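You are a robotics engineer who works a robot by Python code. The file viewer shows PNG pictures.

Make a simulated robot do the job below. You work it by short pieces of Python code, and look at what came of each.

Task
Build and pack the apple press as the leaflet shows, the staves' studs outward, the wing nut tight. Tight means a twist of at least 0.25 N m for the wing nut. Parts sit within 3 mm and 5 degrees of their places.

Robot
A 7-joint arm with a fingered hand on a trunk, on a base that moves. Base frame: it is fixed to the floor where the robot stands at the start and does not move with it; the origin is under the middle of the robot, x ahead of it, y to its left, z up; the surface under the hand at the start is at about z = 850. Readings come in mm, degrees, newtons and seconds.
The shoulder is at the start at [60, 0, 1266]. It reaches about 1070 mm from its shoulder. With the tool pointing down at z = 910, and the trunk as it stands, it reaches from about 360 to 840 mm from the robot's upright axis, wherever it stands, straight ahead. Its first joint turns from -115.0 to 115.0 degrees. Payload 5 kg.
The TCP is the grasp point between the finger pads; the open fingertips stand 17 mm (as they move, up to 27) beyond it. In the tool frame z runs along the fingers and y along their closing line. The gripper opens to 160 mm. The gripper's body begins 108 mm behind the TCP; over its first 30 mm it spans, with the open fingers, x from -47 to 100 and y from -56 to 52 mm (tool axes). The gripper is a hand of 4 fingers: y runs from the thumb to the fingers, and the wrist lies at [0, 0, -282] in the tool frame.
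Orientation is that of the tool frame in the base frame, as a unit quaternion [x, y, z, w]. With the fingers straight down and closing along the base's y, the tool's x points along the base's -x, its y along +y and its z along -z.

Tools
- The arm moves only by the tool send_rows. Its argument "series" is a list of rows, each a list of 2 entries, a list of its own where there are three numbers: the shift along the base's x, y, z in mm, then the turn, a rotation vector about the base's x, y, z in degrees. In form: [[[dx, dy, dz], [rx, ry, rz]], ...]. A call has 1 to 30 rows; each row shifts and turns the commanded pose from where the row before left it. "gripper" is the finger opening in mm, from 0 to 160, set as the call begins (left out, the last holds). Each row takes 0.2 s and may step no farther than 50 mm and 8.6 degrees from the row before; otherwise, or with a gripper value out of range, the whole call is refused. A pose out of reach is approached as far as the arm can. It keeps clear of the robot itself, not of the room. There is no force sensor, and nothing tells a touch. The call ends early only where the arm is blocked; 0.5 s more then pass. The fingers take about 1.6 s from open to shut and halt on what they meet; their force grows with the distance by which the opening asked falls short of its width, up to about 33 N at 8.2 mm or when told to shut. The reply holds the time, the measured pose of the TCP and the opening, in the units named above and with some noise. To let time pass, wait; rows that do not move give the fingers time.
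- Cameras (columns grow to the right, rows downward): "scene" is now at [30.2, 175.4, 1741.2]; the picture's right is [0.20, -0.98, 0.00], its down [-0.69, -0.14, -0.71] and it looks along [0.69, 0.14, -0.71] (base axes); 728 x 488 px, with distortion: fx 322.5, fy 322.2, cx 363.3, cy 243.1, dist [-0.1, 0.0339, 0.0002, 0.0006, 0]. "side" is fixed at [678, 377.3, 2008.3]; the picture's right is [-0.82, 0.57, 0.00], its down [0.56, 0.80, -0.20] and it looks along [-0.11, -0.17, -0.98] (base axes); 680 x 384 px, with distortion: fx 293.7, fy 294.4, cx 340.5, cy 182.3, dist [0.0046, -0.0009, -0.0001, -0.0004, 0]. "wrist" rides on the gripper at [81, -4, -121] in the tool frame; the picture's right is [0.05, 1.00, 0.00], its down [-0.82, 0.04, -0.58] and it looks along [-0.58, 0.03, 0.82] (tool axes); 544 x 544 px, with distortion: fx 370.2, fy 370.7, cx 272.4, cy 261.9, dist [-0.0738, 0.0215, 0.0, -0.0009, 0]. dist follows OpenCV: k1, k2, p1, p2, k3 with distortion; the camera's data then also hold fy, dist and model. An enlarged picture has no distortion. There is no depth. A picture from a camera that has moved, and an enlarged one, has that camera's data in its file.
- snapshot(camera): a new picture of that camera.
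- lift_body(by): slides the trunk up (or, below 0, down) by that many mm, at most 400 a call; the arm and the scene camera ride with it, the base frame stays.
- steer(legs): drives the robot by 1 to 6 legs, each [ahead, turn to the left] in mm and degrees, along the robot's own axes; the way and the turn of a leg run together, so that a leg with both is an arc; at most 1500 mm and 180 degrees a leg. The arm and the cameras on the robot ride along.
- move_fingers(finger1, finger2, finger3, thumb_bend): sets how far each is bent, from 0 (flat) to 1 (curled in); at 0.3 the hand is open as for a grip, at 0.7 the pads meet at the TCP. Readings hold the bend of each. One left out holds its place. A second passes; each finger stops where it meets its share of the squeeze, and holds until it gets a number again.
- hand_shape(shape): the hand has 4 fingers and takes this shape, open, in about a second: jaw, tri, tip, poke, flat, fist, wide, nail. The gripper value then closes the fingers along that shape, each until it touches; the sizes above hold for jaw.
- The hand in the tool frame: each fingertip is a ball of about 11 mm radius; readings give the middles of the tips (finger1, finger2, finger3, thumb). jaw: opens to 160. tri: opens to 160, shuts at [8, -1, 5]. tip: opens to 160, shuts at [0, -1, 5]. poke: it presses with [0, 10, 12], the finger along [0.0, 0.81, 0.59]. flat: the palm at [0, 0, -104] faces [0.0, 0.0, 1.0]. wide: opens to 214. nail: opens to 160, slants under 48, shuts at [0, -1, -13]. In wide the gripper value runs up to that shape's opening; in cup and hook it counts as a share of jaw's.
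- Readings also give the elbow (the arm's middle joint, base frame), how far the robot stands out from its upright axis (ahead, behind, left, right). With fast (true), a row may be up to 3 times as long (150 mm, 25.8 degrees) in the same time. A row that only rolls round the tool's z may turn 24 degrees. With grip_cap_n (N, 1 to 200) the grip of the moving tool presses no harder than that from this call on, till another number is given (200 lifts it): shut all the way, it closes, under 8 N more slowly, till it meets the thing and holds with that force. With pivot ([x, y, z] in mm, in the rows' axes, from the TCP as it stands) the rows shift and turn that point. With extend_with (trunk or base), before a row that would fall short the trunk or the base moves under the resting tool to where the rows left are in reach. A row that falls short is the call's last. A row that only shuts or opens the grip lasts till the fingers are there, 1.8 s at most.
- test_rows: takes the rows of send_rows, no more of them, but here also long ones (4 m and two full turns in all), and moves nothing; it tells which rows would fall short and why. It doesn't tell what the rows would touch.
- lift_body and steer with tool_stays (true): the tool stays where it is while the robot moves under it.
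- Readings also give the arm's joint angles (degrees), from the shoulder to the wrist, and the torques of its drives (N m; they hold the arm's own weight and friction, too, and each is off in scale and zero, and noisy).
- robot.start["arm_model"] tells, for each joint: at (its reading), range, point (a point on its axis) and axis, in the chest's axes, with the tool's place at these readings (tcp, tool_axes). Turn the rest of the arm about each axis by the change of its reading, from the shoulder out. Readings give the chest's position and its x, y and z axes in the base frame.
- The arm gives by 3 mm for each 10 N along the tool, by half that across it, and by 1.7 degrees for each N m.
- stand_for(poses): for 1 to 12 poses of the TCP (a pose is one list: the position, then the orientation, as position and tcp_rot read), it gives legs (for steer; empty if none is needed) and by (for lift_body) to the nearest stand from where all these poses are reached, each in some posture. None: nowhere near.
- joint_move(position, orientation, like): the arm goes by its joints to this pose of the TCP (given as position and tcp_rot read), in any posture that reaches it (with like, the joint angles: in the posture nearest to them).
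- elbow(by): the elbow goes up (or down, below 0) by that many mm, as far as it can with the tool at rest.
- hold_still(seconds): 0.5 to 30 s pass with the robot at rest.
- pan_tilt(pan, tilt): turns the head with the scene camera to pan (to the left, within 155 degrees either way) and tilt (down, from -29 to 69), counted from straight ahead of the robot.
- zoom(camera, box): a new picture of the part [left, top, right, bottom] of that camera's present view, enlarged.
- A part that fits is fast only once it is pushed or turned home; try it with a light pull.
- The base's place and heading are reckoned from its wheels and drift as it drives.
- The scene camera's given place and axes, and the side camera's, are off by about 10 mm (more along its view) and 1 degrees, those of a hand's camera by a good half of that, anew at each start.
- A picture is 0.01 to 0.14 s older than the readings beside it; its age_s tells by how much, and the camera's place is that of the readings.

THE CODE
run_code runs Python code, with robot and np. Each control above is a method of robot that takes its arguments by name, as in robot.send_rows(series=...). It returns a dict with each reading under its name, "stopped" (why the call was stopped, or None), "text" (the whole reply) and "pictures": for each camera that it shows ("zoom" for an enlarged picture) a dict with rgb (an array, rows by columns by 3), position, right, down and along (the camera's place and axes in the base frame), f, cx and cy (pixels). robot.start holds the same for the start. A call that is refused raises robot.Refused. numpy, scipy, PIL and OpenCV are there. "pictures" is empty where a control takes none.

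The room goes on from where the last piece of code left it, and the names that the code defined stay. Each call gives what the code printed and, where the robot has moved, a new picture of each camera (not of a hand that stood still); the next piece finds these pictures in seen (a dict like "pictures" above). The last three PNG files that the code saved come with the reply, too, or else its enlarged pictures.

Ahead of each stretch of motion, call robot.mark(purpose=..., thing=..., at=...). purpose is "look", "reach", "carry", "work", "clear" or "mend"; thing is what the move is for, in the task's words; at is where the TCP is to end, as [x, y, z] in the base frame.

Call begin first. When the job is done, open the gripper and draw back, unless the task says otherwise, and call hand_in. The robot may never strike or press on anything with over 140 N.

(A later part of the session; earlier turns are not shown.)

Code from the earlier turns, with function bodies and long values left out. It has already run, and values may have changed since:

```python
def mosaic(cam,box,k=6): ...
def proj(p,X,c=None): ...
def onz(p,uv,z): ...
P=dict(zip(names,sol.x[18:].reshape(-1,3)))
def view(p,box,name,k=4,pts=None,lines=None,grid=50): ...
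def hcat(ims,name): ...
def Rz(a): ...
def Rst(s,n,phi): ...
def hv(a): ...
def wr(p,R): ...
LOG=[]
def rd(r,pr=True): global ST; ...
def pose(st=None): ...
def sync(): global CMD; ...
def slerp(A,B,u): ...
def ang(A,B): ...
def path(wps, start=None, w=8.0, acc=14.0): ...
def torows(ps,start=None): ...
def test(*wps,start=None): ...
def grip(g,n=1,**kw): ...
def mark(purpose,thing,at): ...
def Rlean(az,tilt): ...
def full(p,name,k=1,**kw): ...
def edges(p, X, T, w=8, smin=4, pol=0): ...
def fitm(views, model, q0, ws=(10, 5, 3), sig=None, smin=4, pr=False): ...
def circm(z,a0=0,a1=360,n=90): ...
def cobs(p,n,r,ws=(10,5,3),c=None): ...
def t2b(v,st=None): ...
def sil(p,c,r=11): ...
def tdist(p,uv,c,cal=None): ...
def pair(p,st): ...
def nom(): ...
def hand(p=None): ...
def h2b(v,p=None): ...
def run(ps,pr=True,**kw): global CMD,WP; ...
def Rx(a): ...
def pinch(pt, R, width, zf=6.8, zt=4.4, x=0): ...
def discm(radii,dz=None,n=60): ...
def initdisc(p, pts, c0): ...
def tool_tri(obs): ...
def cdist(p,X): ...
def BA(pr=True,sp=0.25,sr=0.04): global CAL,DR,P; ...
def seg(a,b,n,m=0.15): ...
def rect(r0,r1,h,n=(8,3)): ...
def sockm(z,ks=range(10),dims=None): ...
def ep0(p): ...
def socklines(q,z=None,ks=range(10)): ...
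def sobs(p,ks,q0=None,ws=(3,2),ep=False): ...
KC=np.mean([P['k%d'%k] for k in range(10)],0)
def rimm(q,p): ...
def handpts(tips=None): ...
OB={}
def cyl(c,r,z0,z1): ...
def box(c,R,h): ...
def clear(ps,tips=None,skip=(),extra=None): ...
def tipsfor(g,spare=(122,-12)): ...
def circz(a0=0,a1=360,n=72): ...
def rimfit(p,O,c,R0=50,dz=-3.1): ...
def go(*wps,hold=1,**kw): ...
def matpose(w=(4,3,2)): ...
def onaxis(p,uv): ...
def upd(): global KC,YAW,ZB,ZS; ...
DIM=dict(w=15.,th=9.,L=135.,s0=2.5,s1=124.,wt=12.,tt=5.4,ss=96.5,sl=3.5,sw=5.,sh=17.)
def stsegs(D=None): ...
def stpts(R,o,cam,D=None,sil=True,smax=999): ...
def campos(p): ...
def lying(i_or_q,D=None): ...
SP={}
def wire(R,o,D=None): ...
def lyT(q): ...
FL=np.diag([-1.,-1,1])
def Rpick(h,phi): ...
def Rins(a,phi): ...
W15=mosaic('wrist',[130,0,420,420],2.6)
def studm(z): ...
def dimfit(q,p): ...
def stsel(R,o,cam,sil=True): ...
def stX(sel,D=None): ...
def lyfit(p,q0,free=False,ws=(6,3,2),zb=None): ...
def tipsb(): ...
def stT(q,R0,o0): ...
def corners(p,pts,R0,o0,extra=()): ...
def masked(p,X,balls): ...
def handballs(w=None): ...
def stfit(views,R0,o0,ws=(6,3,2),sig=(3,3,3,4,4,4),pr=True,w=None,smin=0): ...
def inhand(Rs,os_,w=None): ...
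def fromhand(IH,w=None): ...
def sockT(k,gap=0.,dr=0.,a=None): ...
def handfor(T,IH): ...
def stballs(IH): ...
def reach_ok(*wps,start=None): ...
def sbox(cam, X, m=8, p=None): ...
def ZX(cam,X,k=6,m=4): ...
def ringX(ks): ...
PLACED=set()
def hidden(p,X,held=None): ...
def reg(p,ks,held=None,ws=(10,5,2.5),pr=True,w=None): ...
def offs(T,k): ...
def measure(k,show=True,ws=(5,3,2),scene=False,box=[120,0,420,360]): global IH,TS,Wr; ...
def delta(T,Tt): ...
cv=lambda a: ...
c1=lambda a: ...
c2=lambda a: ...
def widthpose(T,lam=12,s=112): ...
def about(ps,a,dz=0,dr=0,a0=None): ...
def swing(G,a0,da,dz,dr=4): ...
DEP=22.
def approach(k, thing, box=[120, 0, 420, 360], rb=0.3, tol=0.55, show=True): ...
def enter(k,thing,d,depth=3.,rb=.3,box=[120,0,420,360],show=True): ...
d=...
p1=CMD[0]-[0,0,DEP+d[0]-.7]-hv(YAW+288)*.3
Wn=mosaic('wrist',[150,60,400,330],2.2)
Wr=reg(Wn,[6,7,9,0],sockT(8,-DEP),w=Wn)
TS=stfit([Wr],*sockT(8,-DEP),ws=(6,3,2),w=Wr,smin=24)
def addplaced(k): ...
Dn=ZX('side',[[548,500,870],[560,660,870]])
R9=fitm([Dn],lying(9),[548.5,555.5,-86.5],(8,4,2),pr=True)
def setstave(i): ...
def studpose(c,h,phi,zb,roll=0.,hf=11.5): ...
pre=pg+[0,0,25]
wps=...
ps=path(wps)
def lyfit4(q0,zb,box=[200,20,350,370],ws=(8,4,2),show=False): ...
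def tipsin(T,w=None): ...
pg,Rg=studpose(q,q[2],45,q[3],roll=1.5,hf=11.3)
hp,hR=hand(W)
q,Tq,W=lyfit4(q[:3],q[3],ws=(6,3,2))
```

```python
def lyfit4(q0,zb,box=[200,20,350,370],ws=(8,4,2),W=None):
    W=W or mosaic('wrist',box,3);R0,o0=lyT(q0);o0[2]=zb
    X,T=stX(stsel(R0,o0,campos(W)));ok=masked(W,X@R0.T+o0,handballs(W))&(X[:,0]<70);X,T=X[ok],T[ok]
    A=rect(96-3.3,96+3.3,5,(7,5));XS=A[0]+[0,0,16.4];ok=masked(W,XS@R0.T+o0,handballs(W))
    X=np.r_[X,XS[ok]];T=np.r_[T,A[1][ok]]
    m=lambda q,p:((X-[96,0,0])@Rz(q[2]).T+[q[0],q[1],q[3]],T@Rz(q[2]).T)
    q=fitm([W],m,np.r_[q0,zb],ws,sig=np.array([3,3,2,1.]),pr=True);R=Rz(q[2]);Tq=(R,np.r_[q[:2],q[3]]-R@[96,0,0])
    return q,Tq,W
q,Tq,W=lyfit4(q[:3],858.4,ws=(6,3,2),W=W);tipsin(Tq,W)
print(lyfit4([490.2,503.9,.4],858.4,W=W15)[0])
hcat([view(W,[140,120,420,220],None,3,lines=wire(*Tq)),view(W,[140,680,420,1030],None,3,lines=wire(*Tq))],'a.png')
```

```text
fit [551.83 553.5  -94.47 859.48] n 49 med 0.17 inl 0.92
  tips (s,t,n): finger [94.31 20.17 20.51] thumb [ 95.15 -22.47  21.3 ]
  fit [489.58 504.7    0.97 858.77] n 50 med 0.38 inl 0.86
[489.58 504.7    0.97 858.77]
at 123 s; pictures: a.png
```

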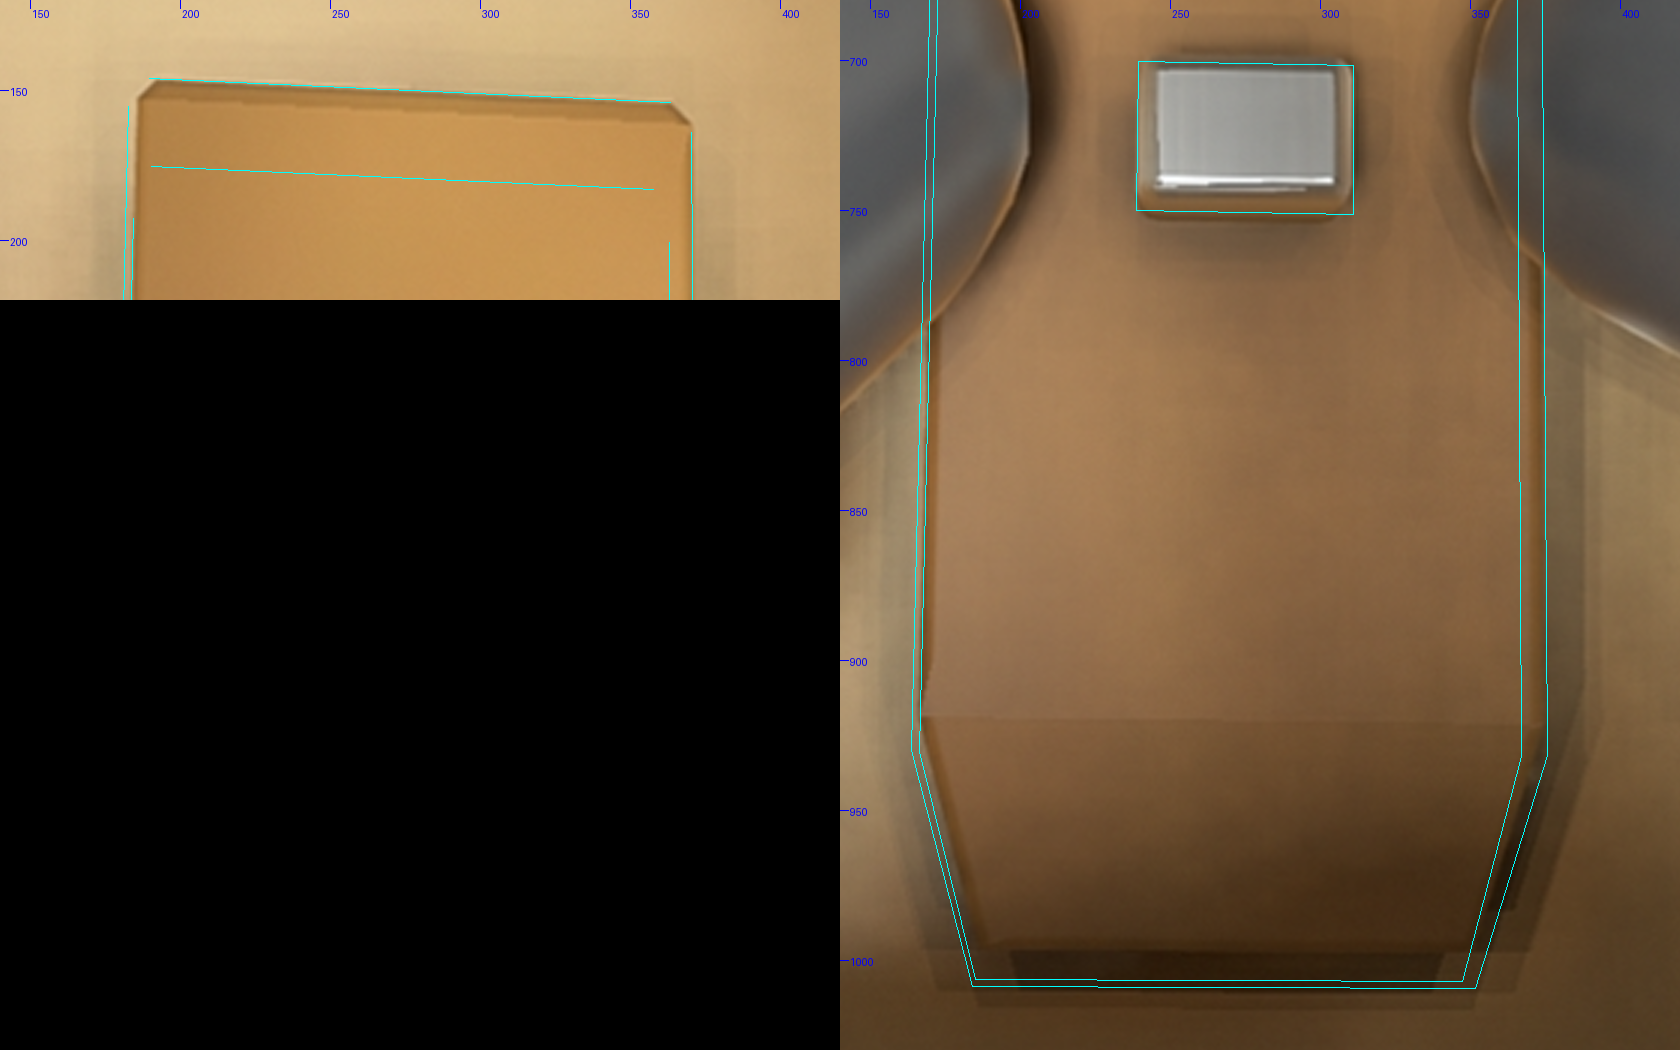

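```python
def lyfit4(q0,zb,box=[200,20,350,370],ws=(9,4,2),W=None,pr=True):
    W=W or mosaic('wrist',box,3);R0,o0=lyT(q0);o0[2]=zb;B=handballs(W)
    parts=[seg((0,-13,8),(0,13,8),14,.05),seg((124,-13,9),(124,13,9),14,.05),seg((4,-15,9),(70,-15,9),14,0),seg((4,15,9),(70,15,9),14,0)]
    X=np.concatenate([a[0] for a in parts]);T=np.concatenate([a[1] for a in parts]);G=np.r_[np.zeros(28),-np.ones(14),np.ones(14)]
    ok=masked(W,X@R0.T+o0,B);X,T,G=X[ok],T[ok],G[ok]
    m=lambda q,p:((X+G[:,None]*[0,q[4],0]-[96,0,0])@Rz(q[2]).T+[q[0],q[1],q[3]],T@Rz(q[2]).T)
    q=fitm([W],m,np.r_[q0,zb,0],ws,sig=np.array([3,3,2,1.5,.2]),smin=1.0,pr=pr);R=Rz(q[2]);Tq=(R,np.r_[q[:2],q[3]]-R@[96,0,0])
    return q,Tq,W
q,Tq,W=lyfit4(q[:3],857.8,W=W);tipsin(Tq,W)
lyfit4([490.2,503.9,.4],858.4,W=W15)
hcat([view(W,[140,120,420,220],None,2,lines=wire(*Tq)),view(W,[140,680,420,1030],None,2,lines=wire(*Tq))],'a.png')
```

```text
fit [551.9  553.48 -94.56 859.51  -0.18] n 59 med 0.06 inl 0.97
  tips (s,t,n): finger [94.26 20.1  20.48] thumb [ 95.16 -22.54  21.27]
  fit [489.73 503.85   0.33 859.04  -0.03] n 61 med 0.04 inl 1.0
at 123 s; pictures: a.png
```

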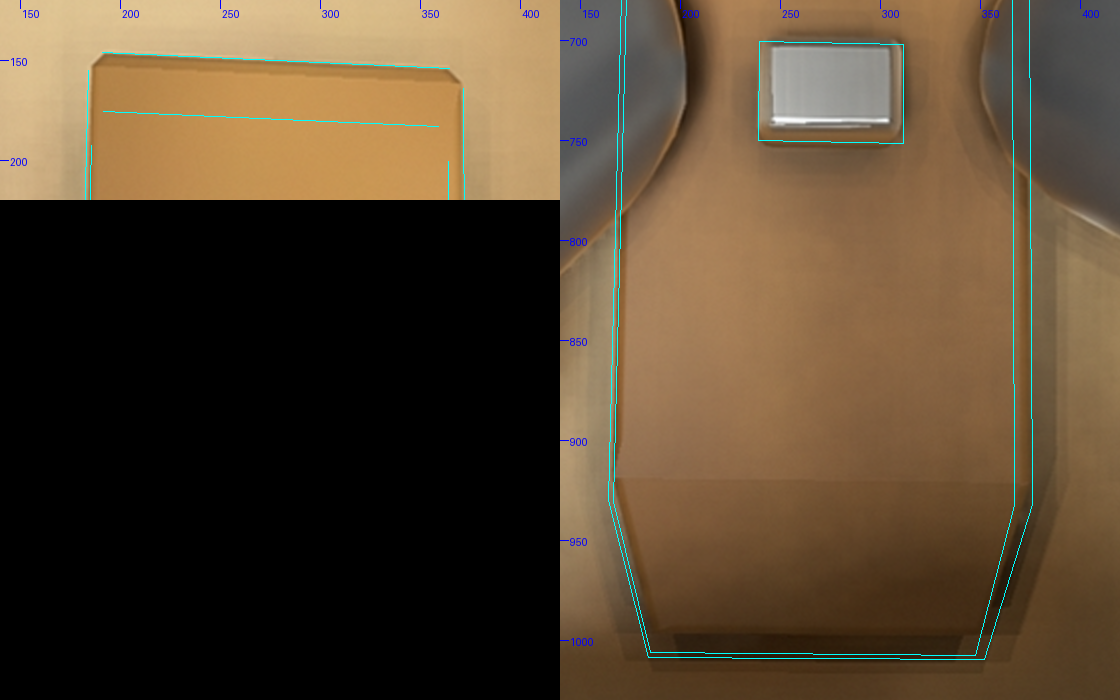

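```python
import inspect
print(DIM, SP, list(OB))
print(ST)
q,Tq,W=lyfit4(np.array(q[:3]),857.6);print(q);tipsin(Tq,W)
full(W,'a.png',1.0,lines=wire(*Tq))
```

```text
{'w': 15.0, 'th': 9.0, 'L': 135.0, 's0': 2.5, 's1': 124.0, 'wt': 12.0, 'tt': 5.4, 'ss': 96.0, 'sl': 3.5, 'sw': 5.0, 'sh': 17.0} {0: array([491.85, 264.57,   0.4 ]), 1: array([442.06, 313.32, 172.91]), 2: array([491.  , 360.6 ,   0.22]), 3: array([490.53, 408.49,   0.26]), 4: array([490.2 , 456.59,   0.22]), 5: array([490.04, 505.57,   0.08]), 6: array([476.91, 597.55,   0.74]), 7: array([489.09, 648.5 ,   0.3 ]), 8: array([488.62, 696.6 ,   0.3 ]), 9: array([550.71, 554.73, -94.42])} ['table', 'spindle', 'tray', 'sockets', 'leaflet', 'block', 'peg', 'nut', 'hoop', 'stack', 'stands', 'st0', 'sd0', 'st1', 'sd1', 'st2', 'sd2', 'st3', 'sd3', 'st4', 'sd4', 'st6', 'sd6', 'st7', 'sd7', 'st8', 'sd8', 'st9', 'sd9', 'stands2', 'stands3', 'pl8', 'ps8']
{'stopped': None, 'time': 122.7, 'position': [553.1, 549.4, 884.1], 'tcp_rot': [0.681, 0.625, 0.288, -0.25], 'finger_gap': 20.1, 'shape': 'tip', 'bend': [0.02, 0.65, 0.02, 0.65], 'fingertips': [[29.5, 125.6, -14.9], [-0.6, 20.2, 5.8], [-30.2, 125.2, -14.4], [0.1, -22.4, 3.9]], 'joint angles': [34.7, 72.4, 47.2, 106.5, -0.9, 0.6, 7.0], 'joint torques': [-1.09, -24.48, 10.86, -3.97, 0.08, -0.37, -0.07], 'elbow': [452.4, 75.1, 1356.1], "joints allow a turn about the tool's z of": [330.0, -340.0], 'trunk travel left (down, up)': [-875.0, 115.0], 'robot x, y, heading': [21.4, 111.3, 21.4], 'stands out': [783.0, 302.0, 345.0, 345.0], 'chest position': [24.3, 113.4, 1264.9], 'chest axes': [[0.9313, 0.3644, -0.0001], [-0.3644, 0.9313, 0.0], [0.0001, 0.0001, 1.0]], 'head pan, tilt': [-26.0, 50.1]}
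  fit [551.9  553.62 -94.58 859.33  -0.16] n 59 med 0.07 inl 0.97
[551.9  553.62 -94.58 859.33  -0.16]
  tips (s,t,n): finger [94.39 20.11 20.66] thumb [ 95.31 -22.54  21.45]
at 123 s; pictures: a.png
```

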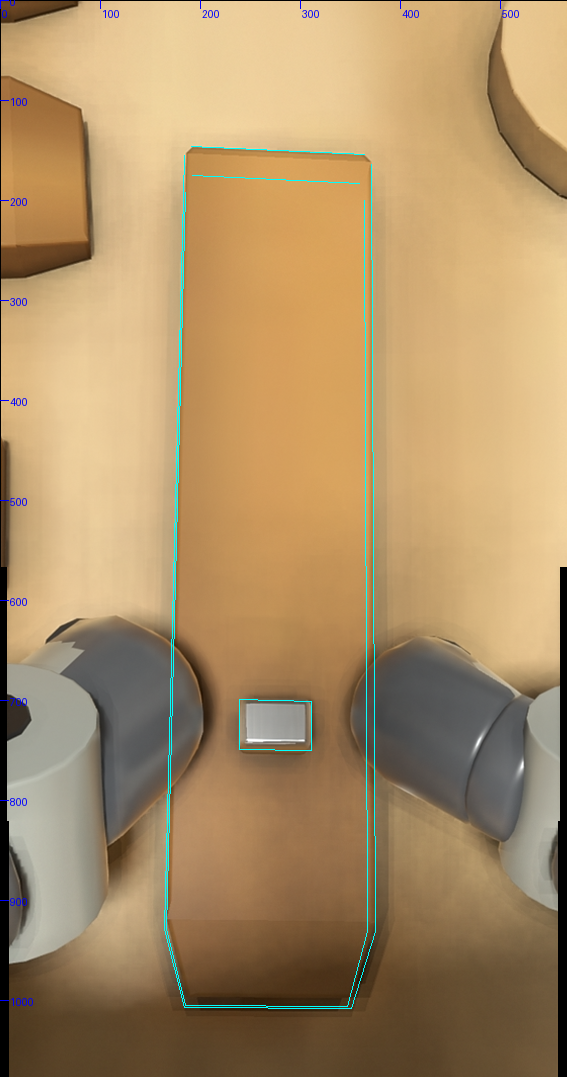

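```python
q,Tq,W=lyfit4(np.array([551.9,554,-94.58]),857.0,ws=(16,6,3,2),W=W);tipsin(Tq,W)
a=view(W,[100,560,460,1060],'a.png',2.5,grid=50,lines=wire(*Tq))
b=view(W,[100,560,460,1060],'b.png',2.5,grid=50)
```

```text
fit [552.13 555.08 -94.56 857.44   0.01] n 61 med 0.08 inl 1.0
  tips (s,t,n): finger [95.87 20.   22.55] thumb [ 96.77 -22.65  23.34]
at 123 s; pictures: a.png, b.png
```

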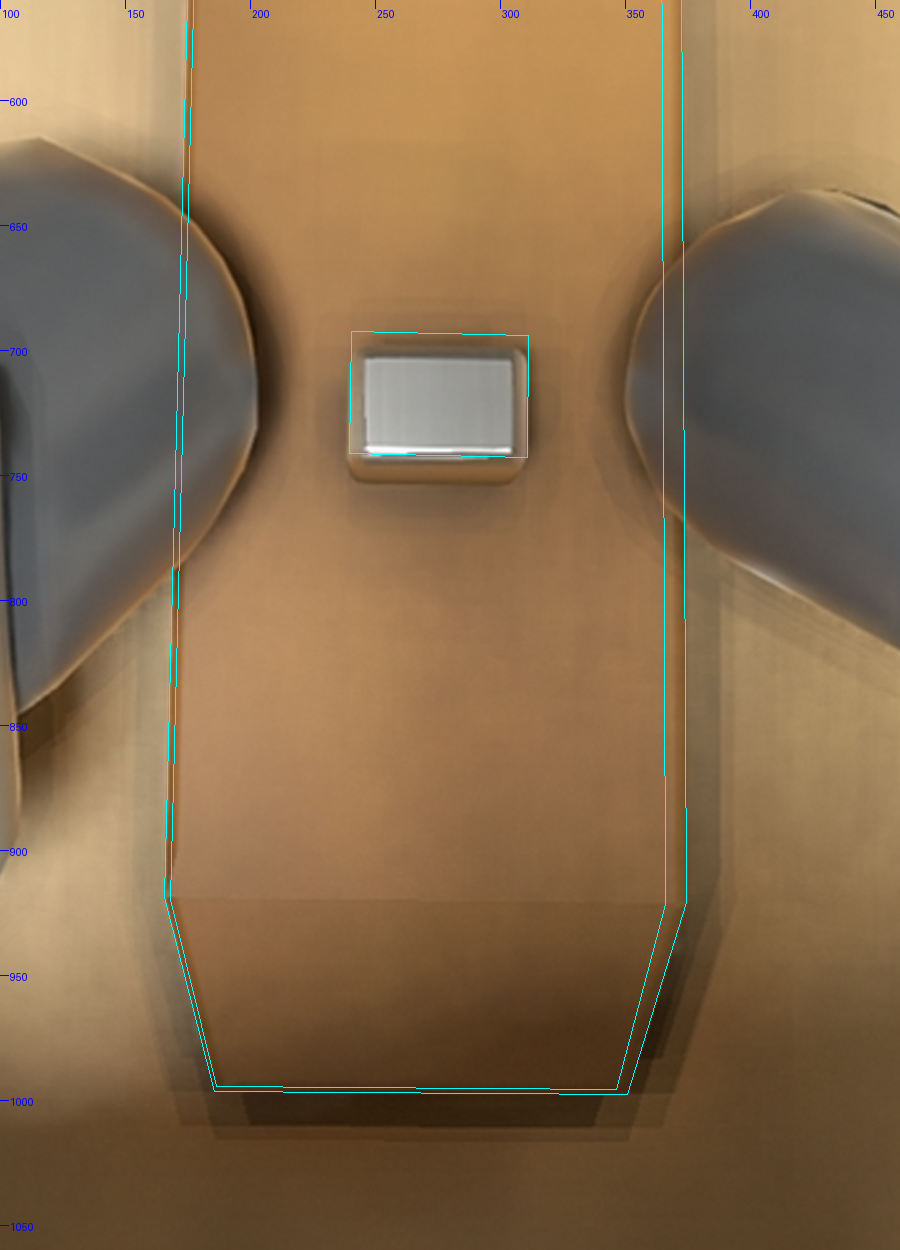

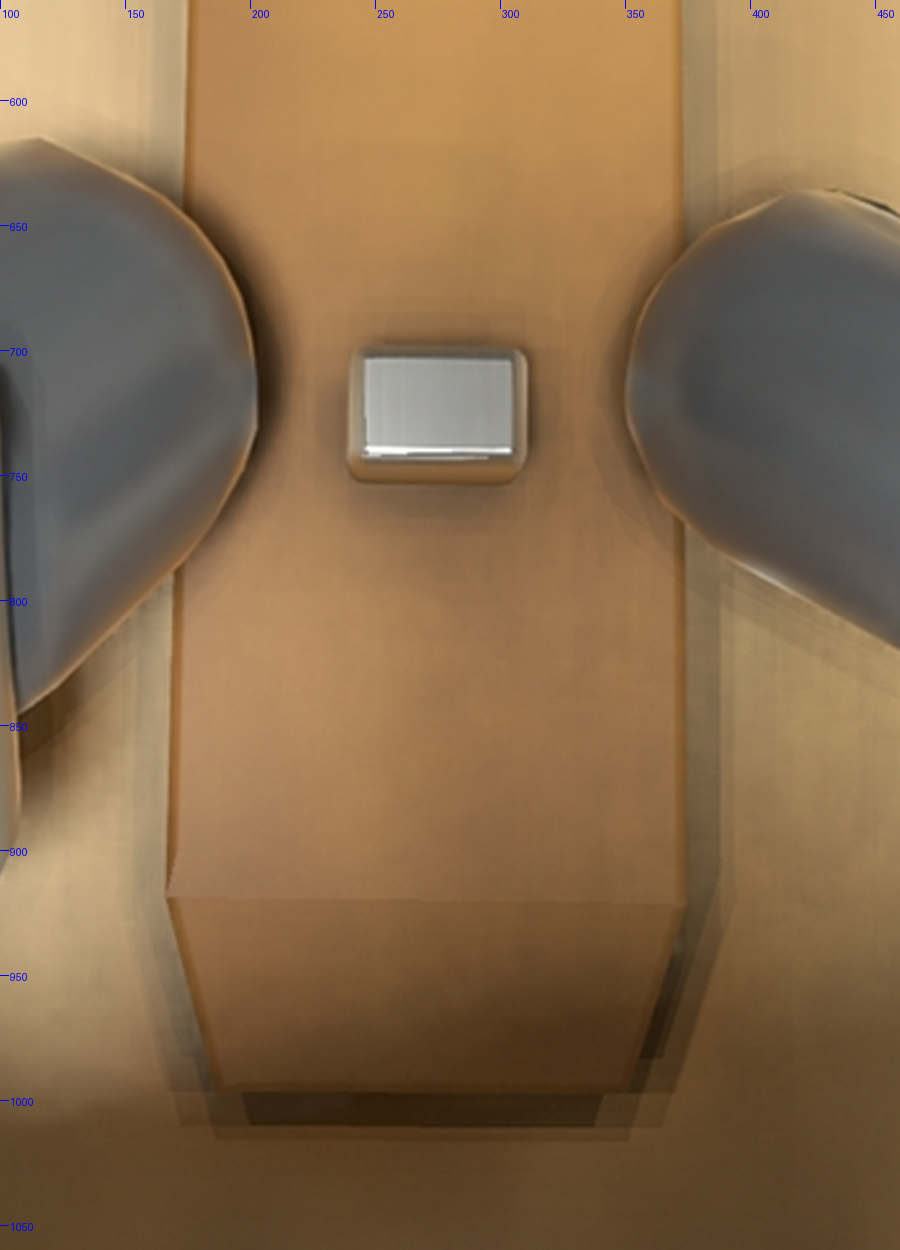

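```python
tg=CMD[0]+Tq[0]@[0.2,0.4,-2.3]
mark('reach','stave',tg)
go((tg,None,2),hold=1,grip_cap_n=12,pr=False)
q,Tq,W=lyfit4(np.array([552.1,555,-94.56]),857.4,ws=(16,6,3,2));a=tipsin(Tq,W);print(ST['position'],hand(W)[0],ST['joint torques'])
```

```text
fit [550.89 554.33 -94.46 857.19   0.01] n 61 med 0.07 inl 0.98
  tips (s,t,n): finger [95.14 20.39 20.64] thumb [ 96.05 -22.25  21.44]
[551.3, 550.7, 881.6] [550.66 550.88 882.1 ] [-1.14, -25.3, 10.68, -3.77, 0.21, -0.5, -0.04]
at 123 s; pictures: scene, wrist, side, 423_zoom.png, 424_zoom.png, 425_zoom.png
```

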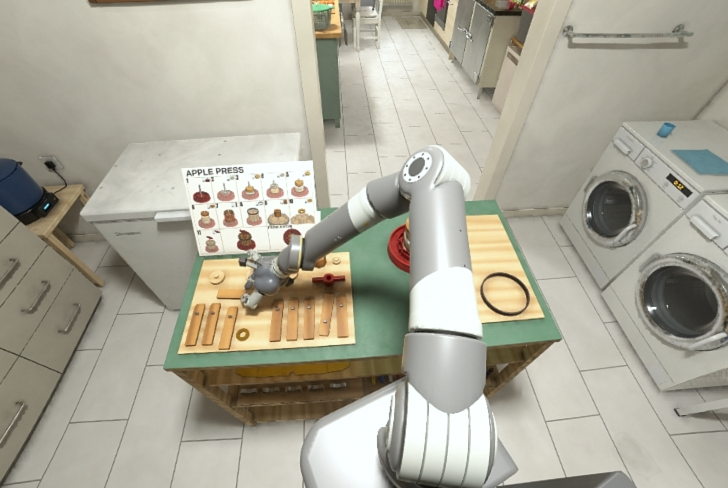

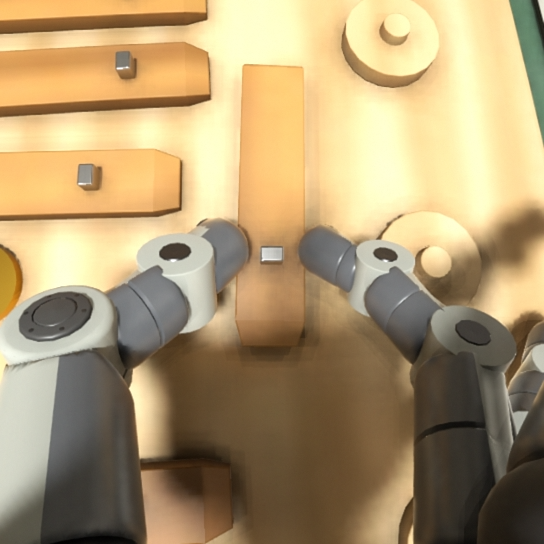

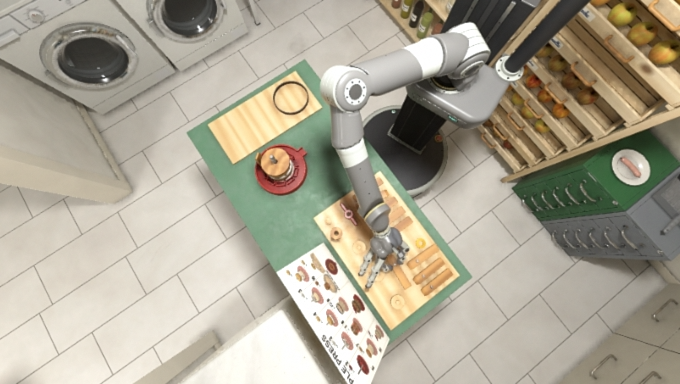

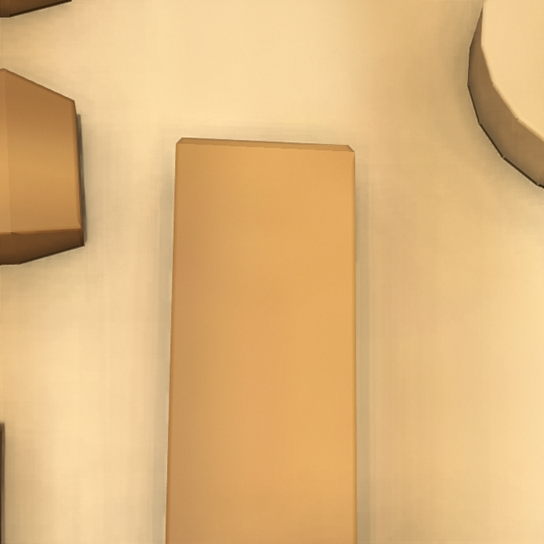

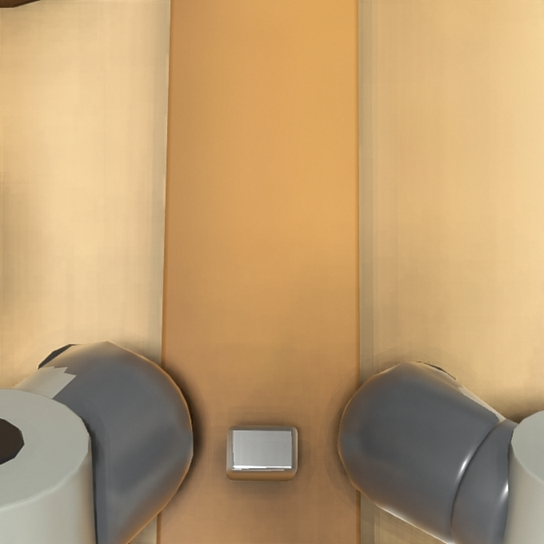

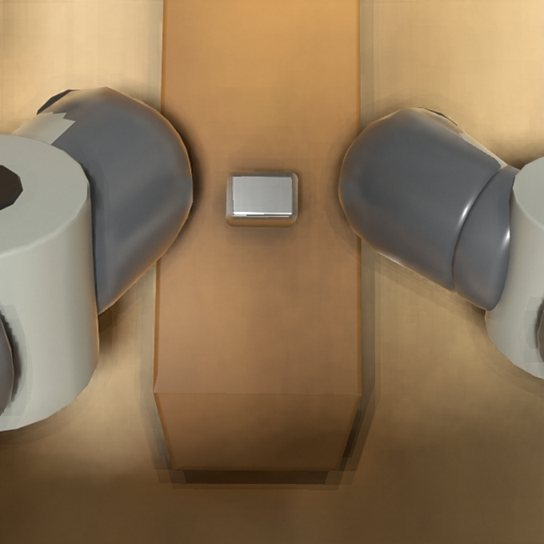

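```python
r=robot.move_fingers(finger1=0.02,finger3=0.02,finger2=0.72,thumb_bend=0.72);rd(r)
WP=dict(robot.snapshot(camera='wrist')['pictures']['wrist']);WP['cam']='wrist';pair(WP,ST)
q,Tq,W=lyfit4(q[:3],857.4,ws=(16,6,3,2));a=tipsin(Tq,W)
full(W,'a.png',1.0,lines=wire(*Tq))
view(W,[100,560,460,900],'b.png',2.5,grid=50);
```

```text
t 124.6 stop None pos [551.1, 550.8, 882.9] rot [0.681, 0.625, 0.289, -0.25] gap 126.2 fingers 
 tips [[29.5, 125.6, -14.9], [0.4, 18.9, 6.8], [-30.2, 125.2, -14.4], [-0.5, -10.8, 5.3]] bend [0.02, 0.66, 0.02, 0.7] 
 q [34.6, 72.6, 47.2, 106.4, -0.9, 0.5, 7.0] tau [-0.29, -24.9, 9.76, -4.09, 0.16, -0.6, 0.0] trunk [23.9, 113.2, 1264.9]
  fit [554.04 553.87 -93.41 858.41  -0.01] n 61 med 0.11 inl 0.98
  tips (s,t,n): finger [95.86 16.88 21.12] thumb [ 96.47 -12.89  22.13]
at 125 s; pictures: scene, wrist, side, a.png, b.png
```

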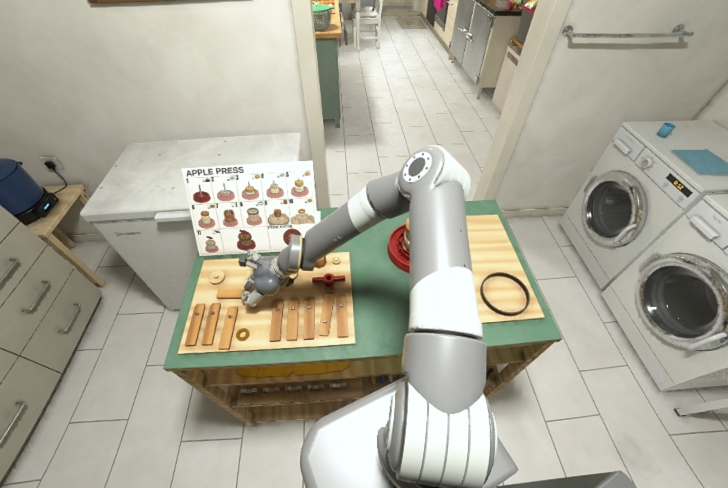

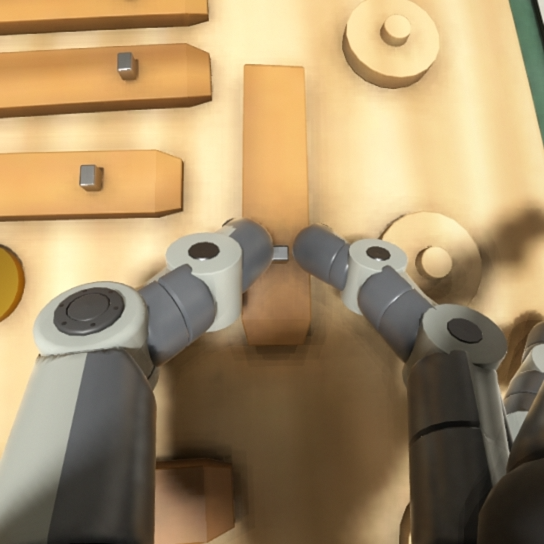

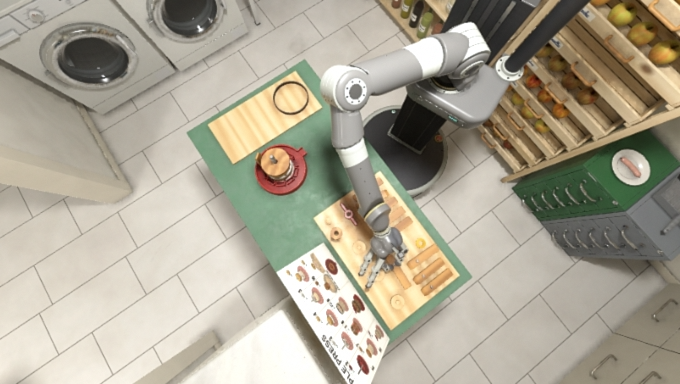

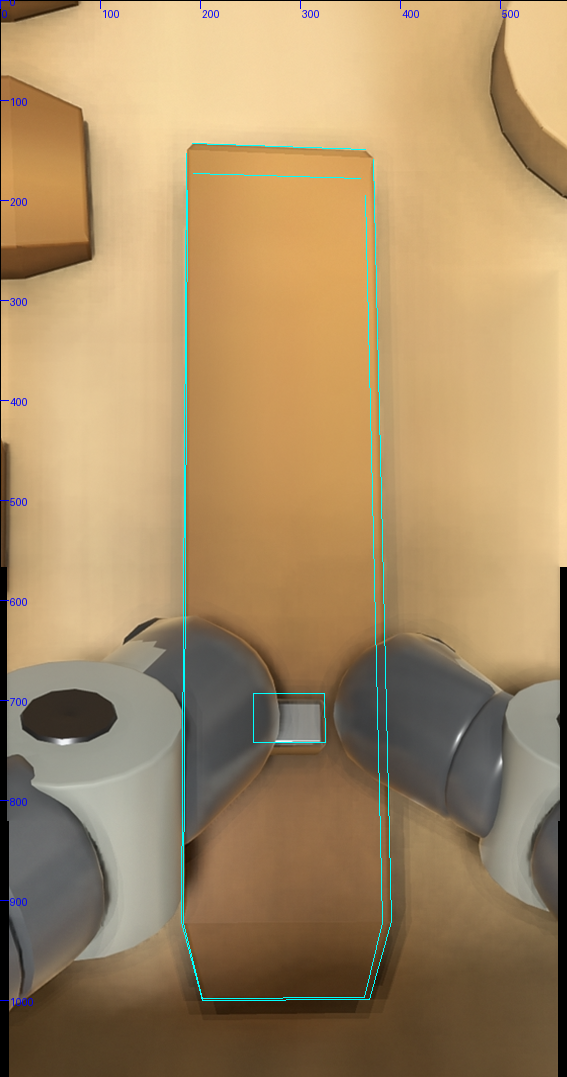

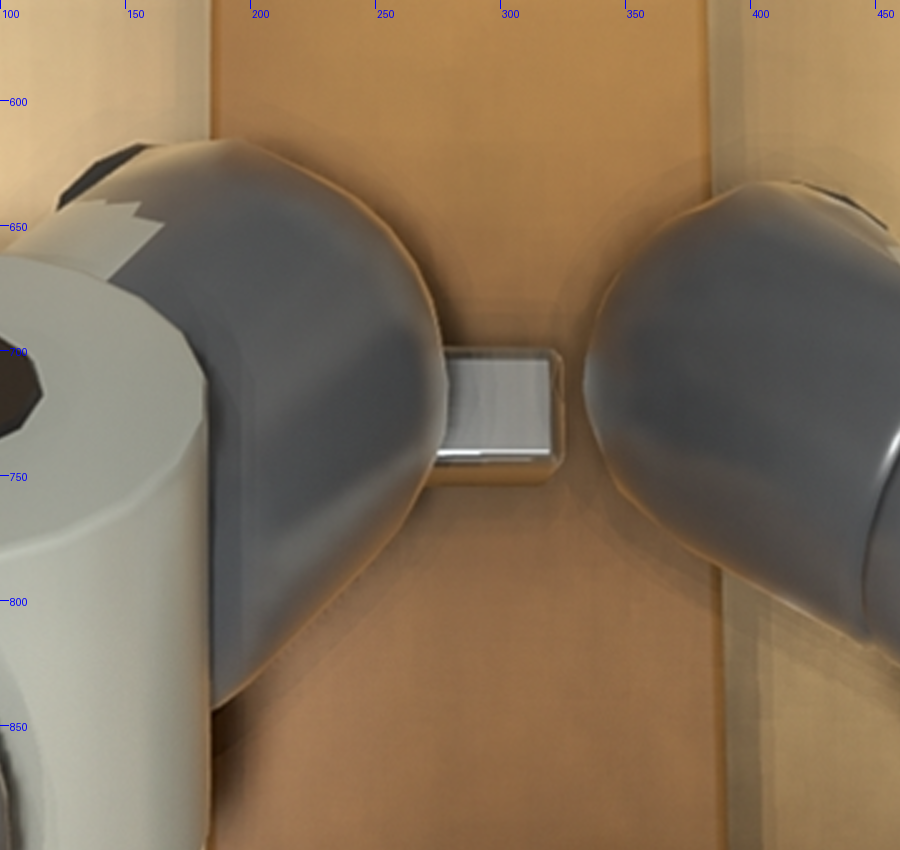

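```python
def edgepose(T,phi=36,s=97,n=12.6,t=0.):
    # pinch across the width of a lying stave; both ball centres n over its back
    R=Rst(T[0][:,0],T[0][:,2],phi)@FL;p,R=pinch(T[1]+T[0]@[s,t,n],R,27,6.3,4.2);return p-R@[0,-1.,0],R
G=edgepose(Tq)
for nm,x in dict(f=[0,28,6.3],th=[0,-30,4.2],lo=[-30,125,-14.5],lo2=[30,125,-14.5]).items(): print(nm,((G[0]+G[1]@x)-Tq[1])@Tq[0])
print(G[0],CMD[0],hand(W)[0])
clear([G],tipsfor(36,(125,-14.5)),skip=('st9','sd9'))
IH0=(G[1].T@Tq[0],(Tq[1]-G[0])@G[1]);print('foot in tool',IH0[1],IH0[1]+IH0[0]@[0,0,9])
print(reach_ok((G[0],G[1],10)))
```

```text
f [97.11 29.02 12.76]
th [ 96.89 -29.02  12.44]
lo [136.04 125.04  15.29]
lo2 [ 87.5  125.04  50.56]
[554.57 549.72 875.29] [551.36 550.84 880.91] [551.55 550.14 883.81]
clear 1 {'stands': (-0.8, 0, [0.0, 36.0, -4.0]), 'table': (-0.4, 0, [0.0, -30.0, 4.0]), 'st6': (17.4, 0, [0.0, -30.0, 4.0])}
foot in tool [71.07 -3.88 72.4 ] [76.36 -3.57 65.12]
True
at 125 s; pictures: scene, wrist, side
```

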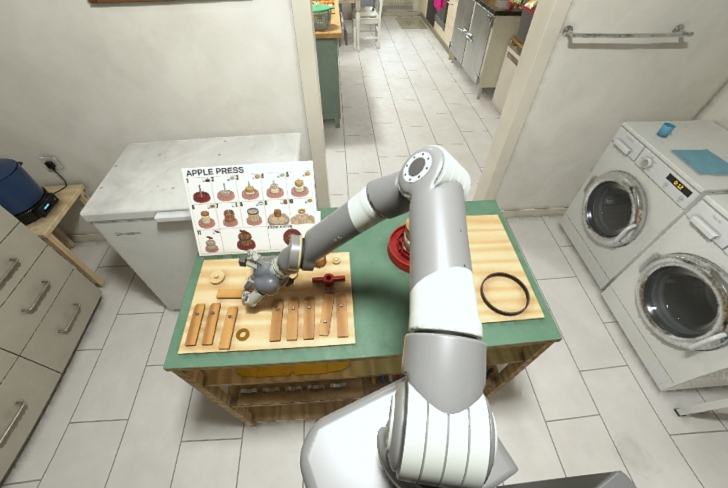

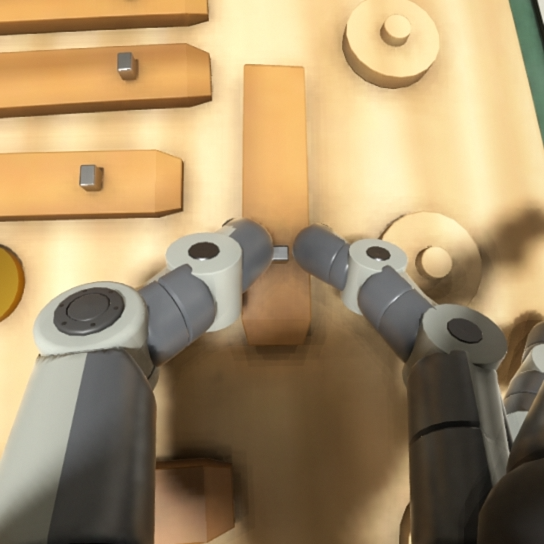

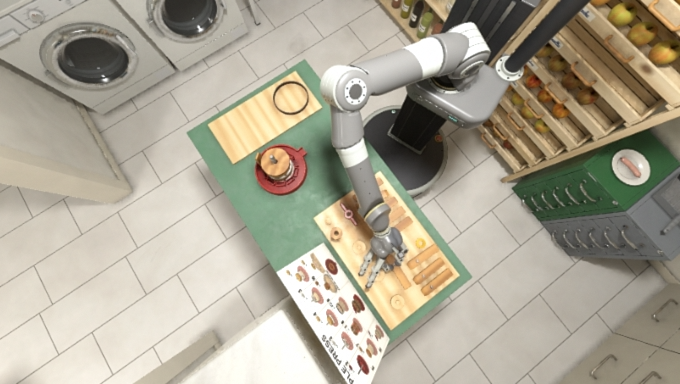

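```python
G=edgepose(Tq,t=-.5);mark('mend','stave',G[0])
M=(np.r_[G[0][:2],881.5],G[1])
go((M[0],M[1],6),hold=1,gripper=35.,grip_cap_n=20)
q,Tq,W=lyfit4(q[:3],858,ws=(16,6,3,2),box=[190,0,360,370]);a=tipsin(Tq,W)
full(W,'a.png',.8,lines=wire(*Tq))
```

```text
t 126.1 stop None pos [555.3, 550.1, 883.6] rot [0.698, 0.645, 0.239, -0.197] gap 37.0 tip 
 tips [[29.5, 125.6, -14.9], [0.3, 28.9, 5.8], [-30.2, 125.2, -14.4], [0.1, -31.0, 3.5]] bend [0.02, 0.61, 0.02, 0.61] 
 q [23.3, 63.2, 37.9, 104.5, 3.4, 4.3, 12.0] tau [-1.23, -27.21, 8.12, -5.79, 0.23, -0.54, 0.03] trunk [24.2, 113.5, 1264.9]
 rows 5 hand [554.08 550.97 882.93] err [0.   1.23 1.43] [ 0.22  0.23 -0.23]
  fit [556.29 553.16 -90.84 857.61   0.02] n 61 med 0.07 inl 0.98
  tips (s,t,n): finger [96.48 27.08 20.87] thumb [ 93.4  -32.79  20.91]
at 126 s; pictures: scene, wrist, side, a.png
```

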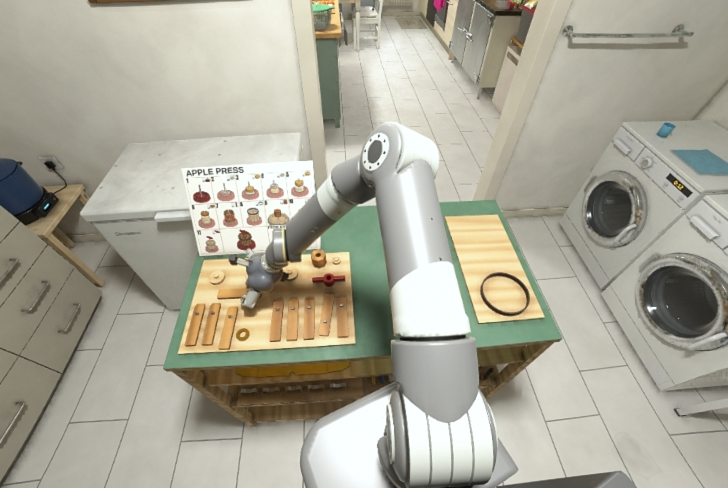

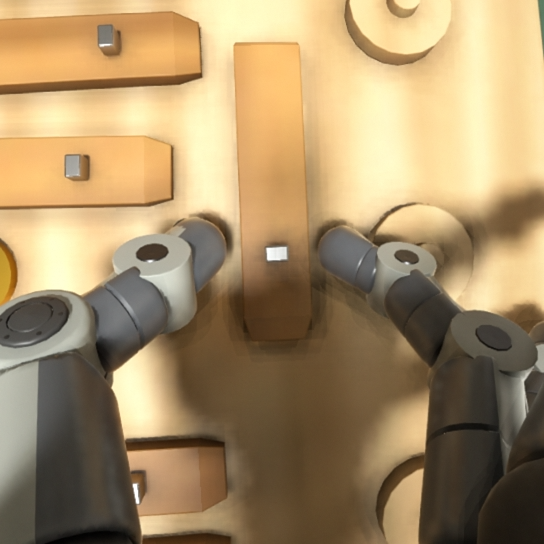

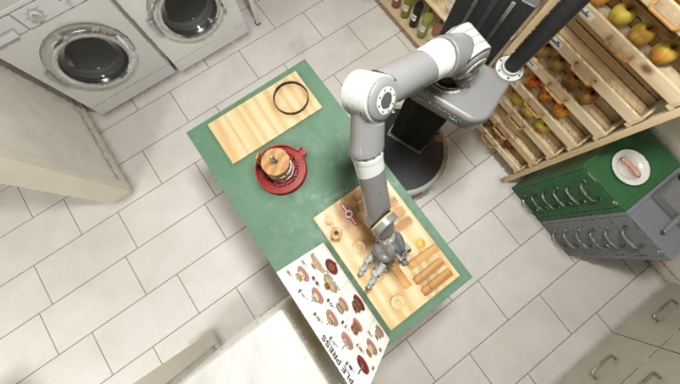

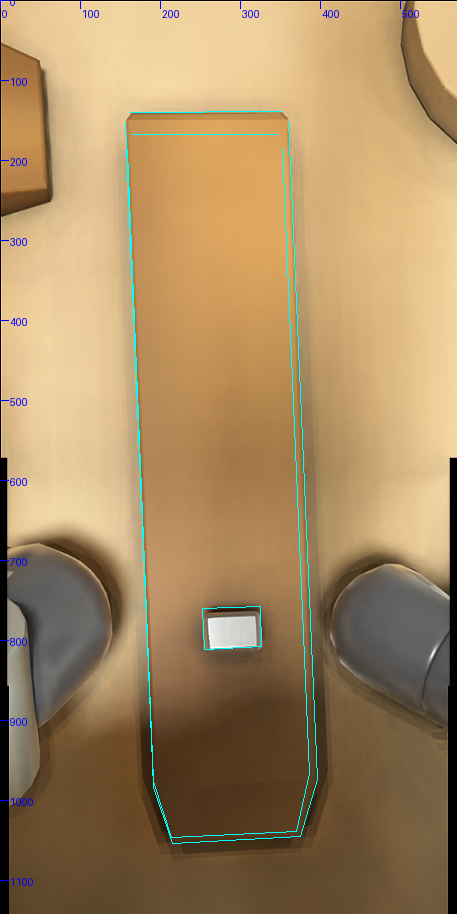

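```python
for z in (858,866,870): print(z,[onz(WP,uv,z).round(1) for uv in [(372,250),(473,255),(415,203),(346,18)]])
Wz=mosaic('wrist',[330,170,500,340],3);full(Wz,'a.png',1.5)
```

```text
858 [array([602.3, 552.3, 858. ]), array([651.1, 547.2, 858. ]), array([624.3, 573.4, 858. ]), array([596.5, 662.2, 858. ])]
866 [array([599.6, 552. , 866. ]), array([646.1, 547.2, 866. ]), array([620.6, 572.1, 866. ]), array([594.1, 656.8, 866. ])]
870 [array([598.2, 551.9, 870. ]), array([643.6, 547.2, 870. ]), array([618.7, 571.5, 870. ]), array([592.9, 654.1, 870. ])]
at 126 s; pictures: a.png
```

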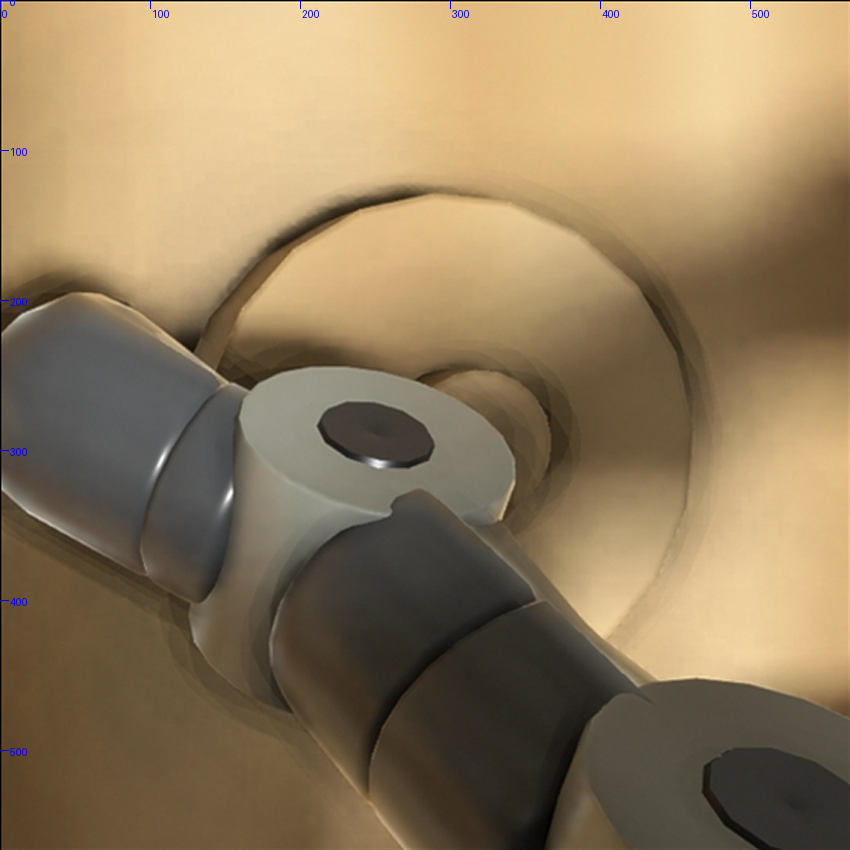

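```python
def rel(G,W):
    p,R=hand(W);return CMD[0]+G[0]-p,G[1]
G=edgepose(Tq,t=-1.);B=rel(G,W);mark('reach','stave',B[0])
go((B[0]+[0,0,6],B[1],5,3),(B[0],B[1],4),hold=1)
q,Tq,W=lyfit4(q[:3],857.6,ws=(16,6,3,2),box=[190,0,360,370]);a=tipsin(Tq,W)
full(W,'a.png',.8,lines=wire(*Tq))
```

```text
t 127.2 stop None pos [557.1, 548.2, 877.2] rot [0.683, 0.66, 0.233, -0.208] gap 36.0 tip 
 tips [[29.5, 125.6, -14.9], [-0.1, 27.6, 5.4], [-30.2, 125.2, -14.4], [0.3, -30.6, 4.5]] bend [0.02, 0.61, 0.02, 0.61] 
 q [24.2, 64.9, 38.5, 102.5, 1.1, 7.7, 9.3] tau [0.78, -22.25, 4.26, -5.26, -0.18, -0.57, -0.27] trunk [22.6, 114.1, 1266.0]
 rows 4 hand [555.91 549.55 878.06] err [-0.09  1.72  5.  ] [ 0.29  0.65 -0.28]
  fit [556.09 553.56 -90.86 857.87   0.01] n 61 med 0.08 inl 1.0
  tips (s,t,n): finger [96.94 27.7  15.52] thumb [ 96.56 -30.55  16.02]
at 127 s; pictures: scene, wrist, side, a.png
```

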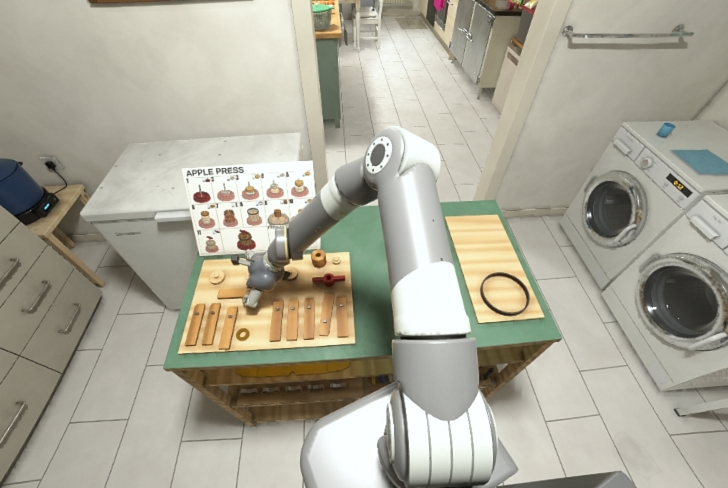

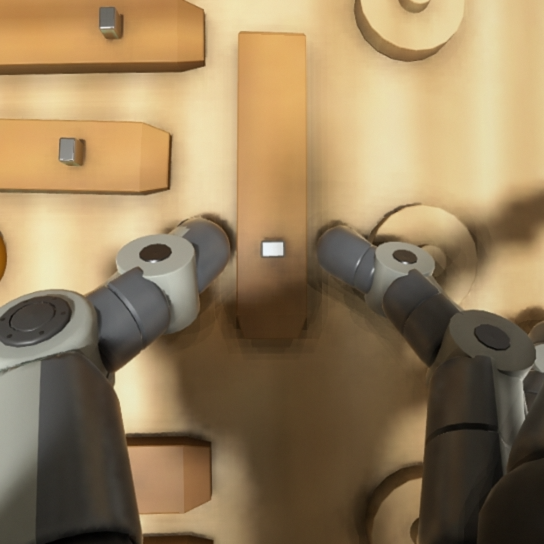

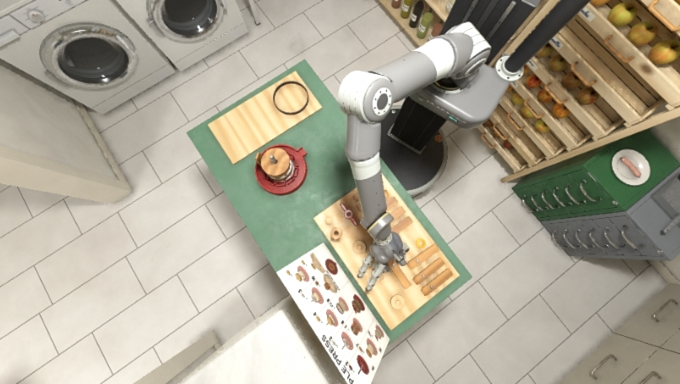

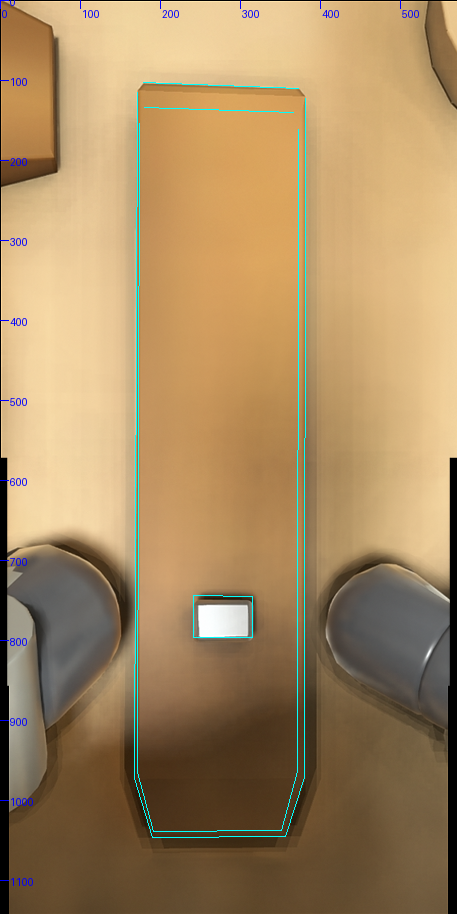

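```python
Wz=mosaic('wrist',[300,190,480,350],5);full(Wz,'a.png',1.)
S1=ZX('scene',np.array([[520,500,858],[700,600,900],[520,600,858],[700,480,858]]));S2=ZX('side',np.array([[520,500,858],[700,600,900],[520,600,858],[700,480,858]]))
full(S1,'b.png',1.5);full(S2,'c.png',1.5)
for l in LOG[-5:]: print(l['joint torques'],l['fingertips'])
```

```text
[-1.09, -24.48, 10.86, -3.97, 0.08, -0.37, -0.07] [[29.5, 125.6, -14.9], [-0.6, 20.2, 5.8], [-30.2, 125.2, -14.4], [0.1, -22.4, 3.9]]
[-1.14, -25.3, 10.68, -3.77, 0.21, -0.5, -0.04] [[29.5, 125.6, -14.9], [-0.6, 20.2, 5.8], [-30.2, 125.2, -14.4], [0.1, -22.4, 3.9]]
[-0.29, -24.9, 9.76, -4.09, 0.16, -0.6, 0.0] [[29.5, 125.6, -14.9], [0.4, 18.9, 6.8], [-30.2, 125.2, -14.4], [-0.5, -10.8, 5.3]]
[-1.23, -27.21, 8.12, -5.79, 0.23, -0.54, 0.03] [[29.5, 125.6, -14.9], [0.3, 28.9, 5.8], [-30.2, 125.2, -14.4], [0.1, -31.0, 3.5]]
[0.78, -22.25, 4.26, -5.26, -0.18, -0.57, -0.27] [[29.5, 125.6, -14.9], [-0.1, 27.6, 5.4], [-30.2, 125.2, -14.4], [0.3, -30.6, 4.5]]
at 127 s; pictures: a.png, b.png, c.png
```

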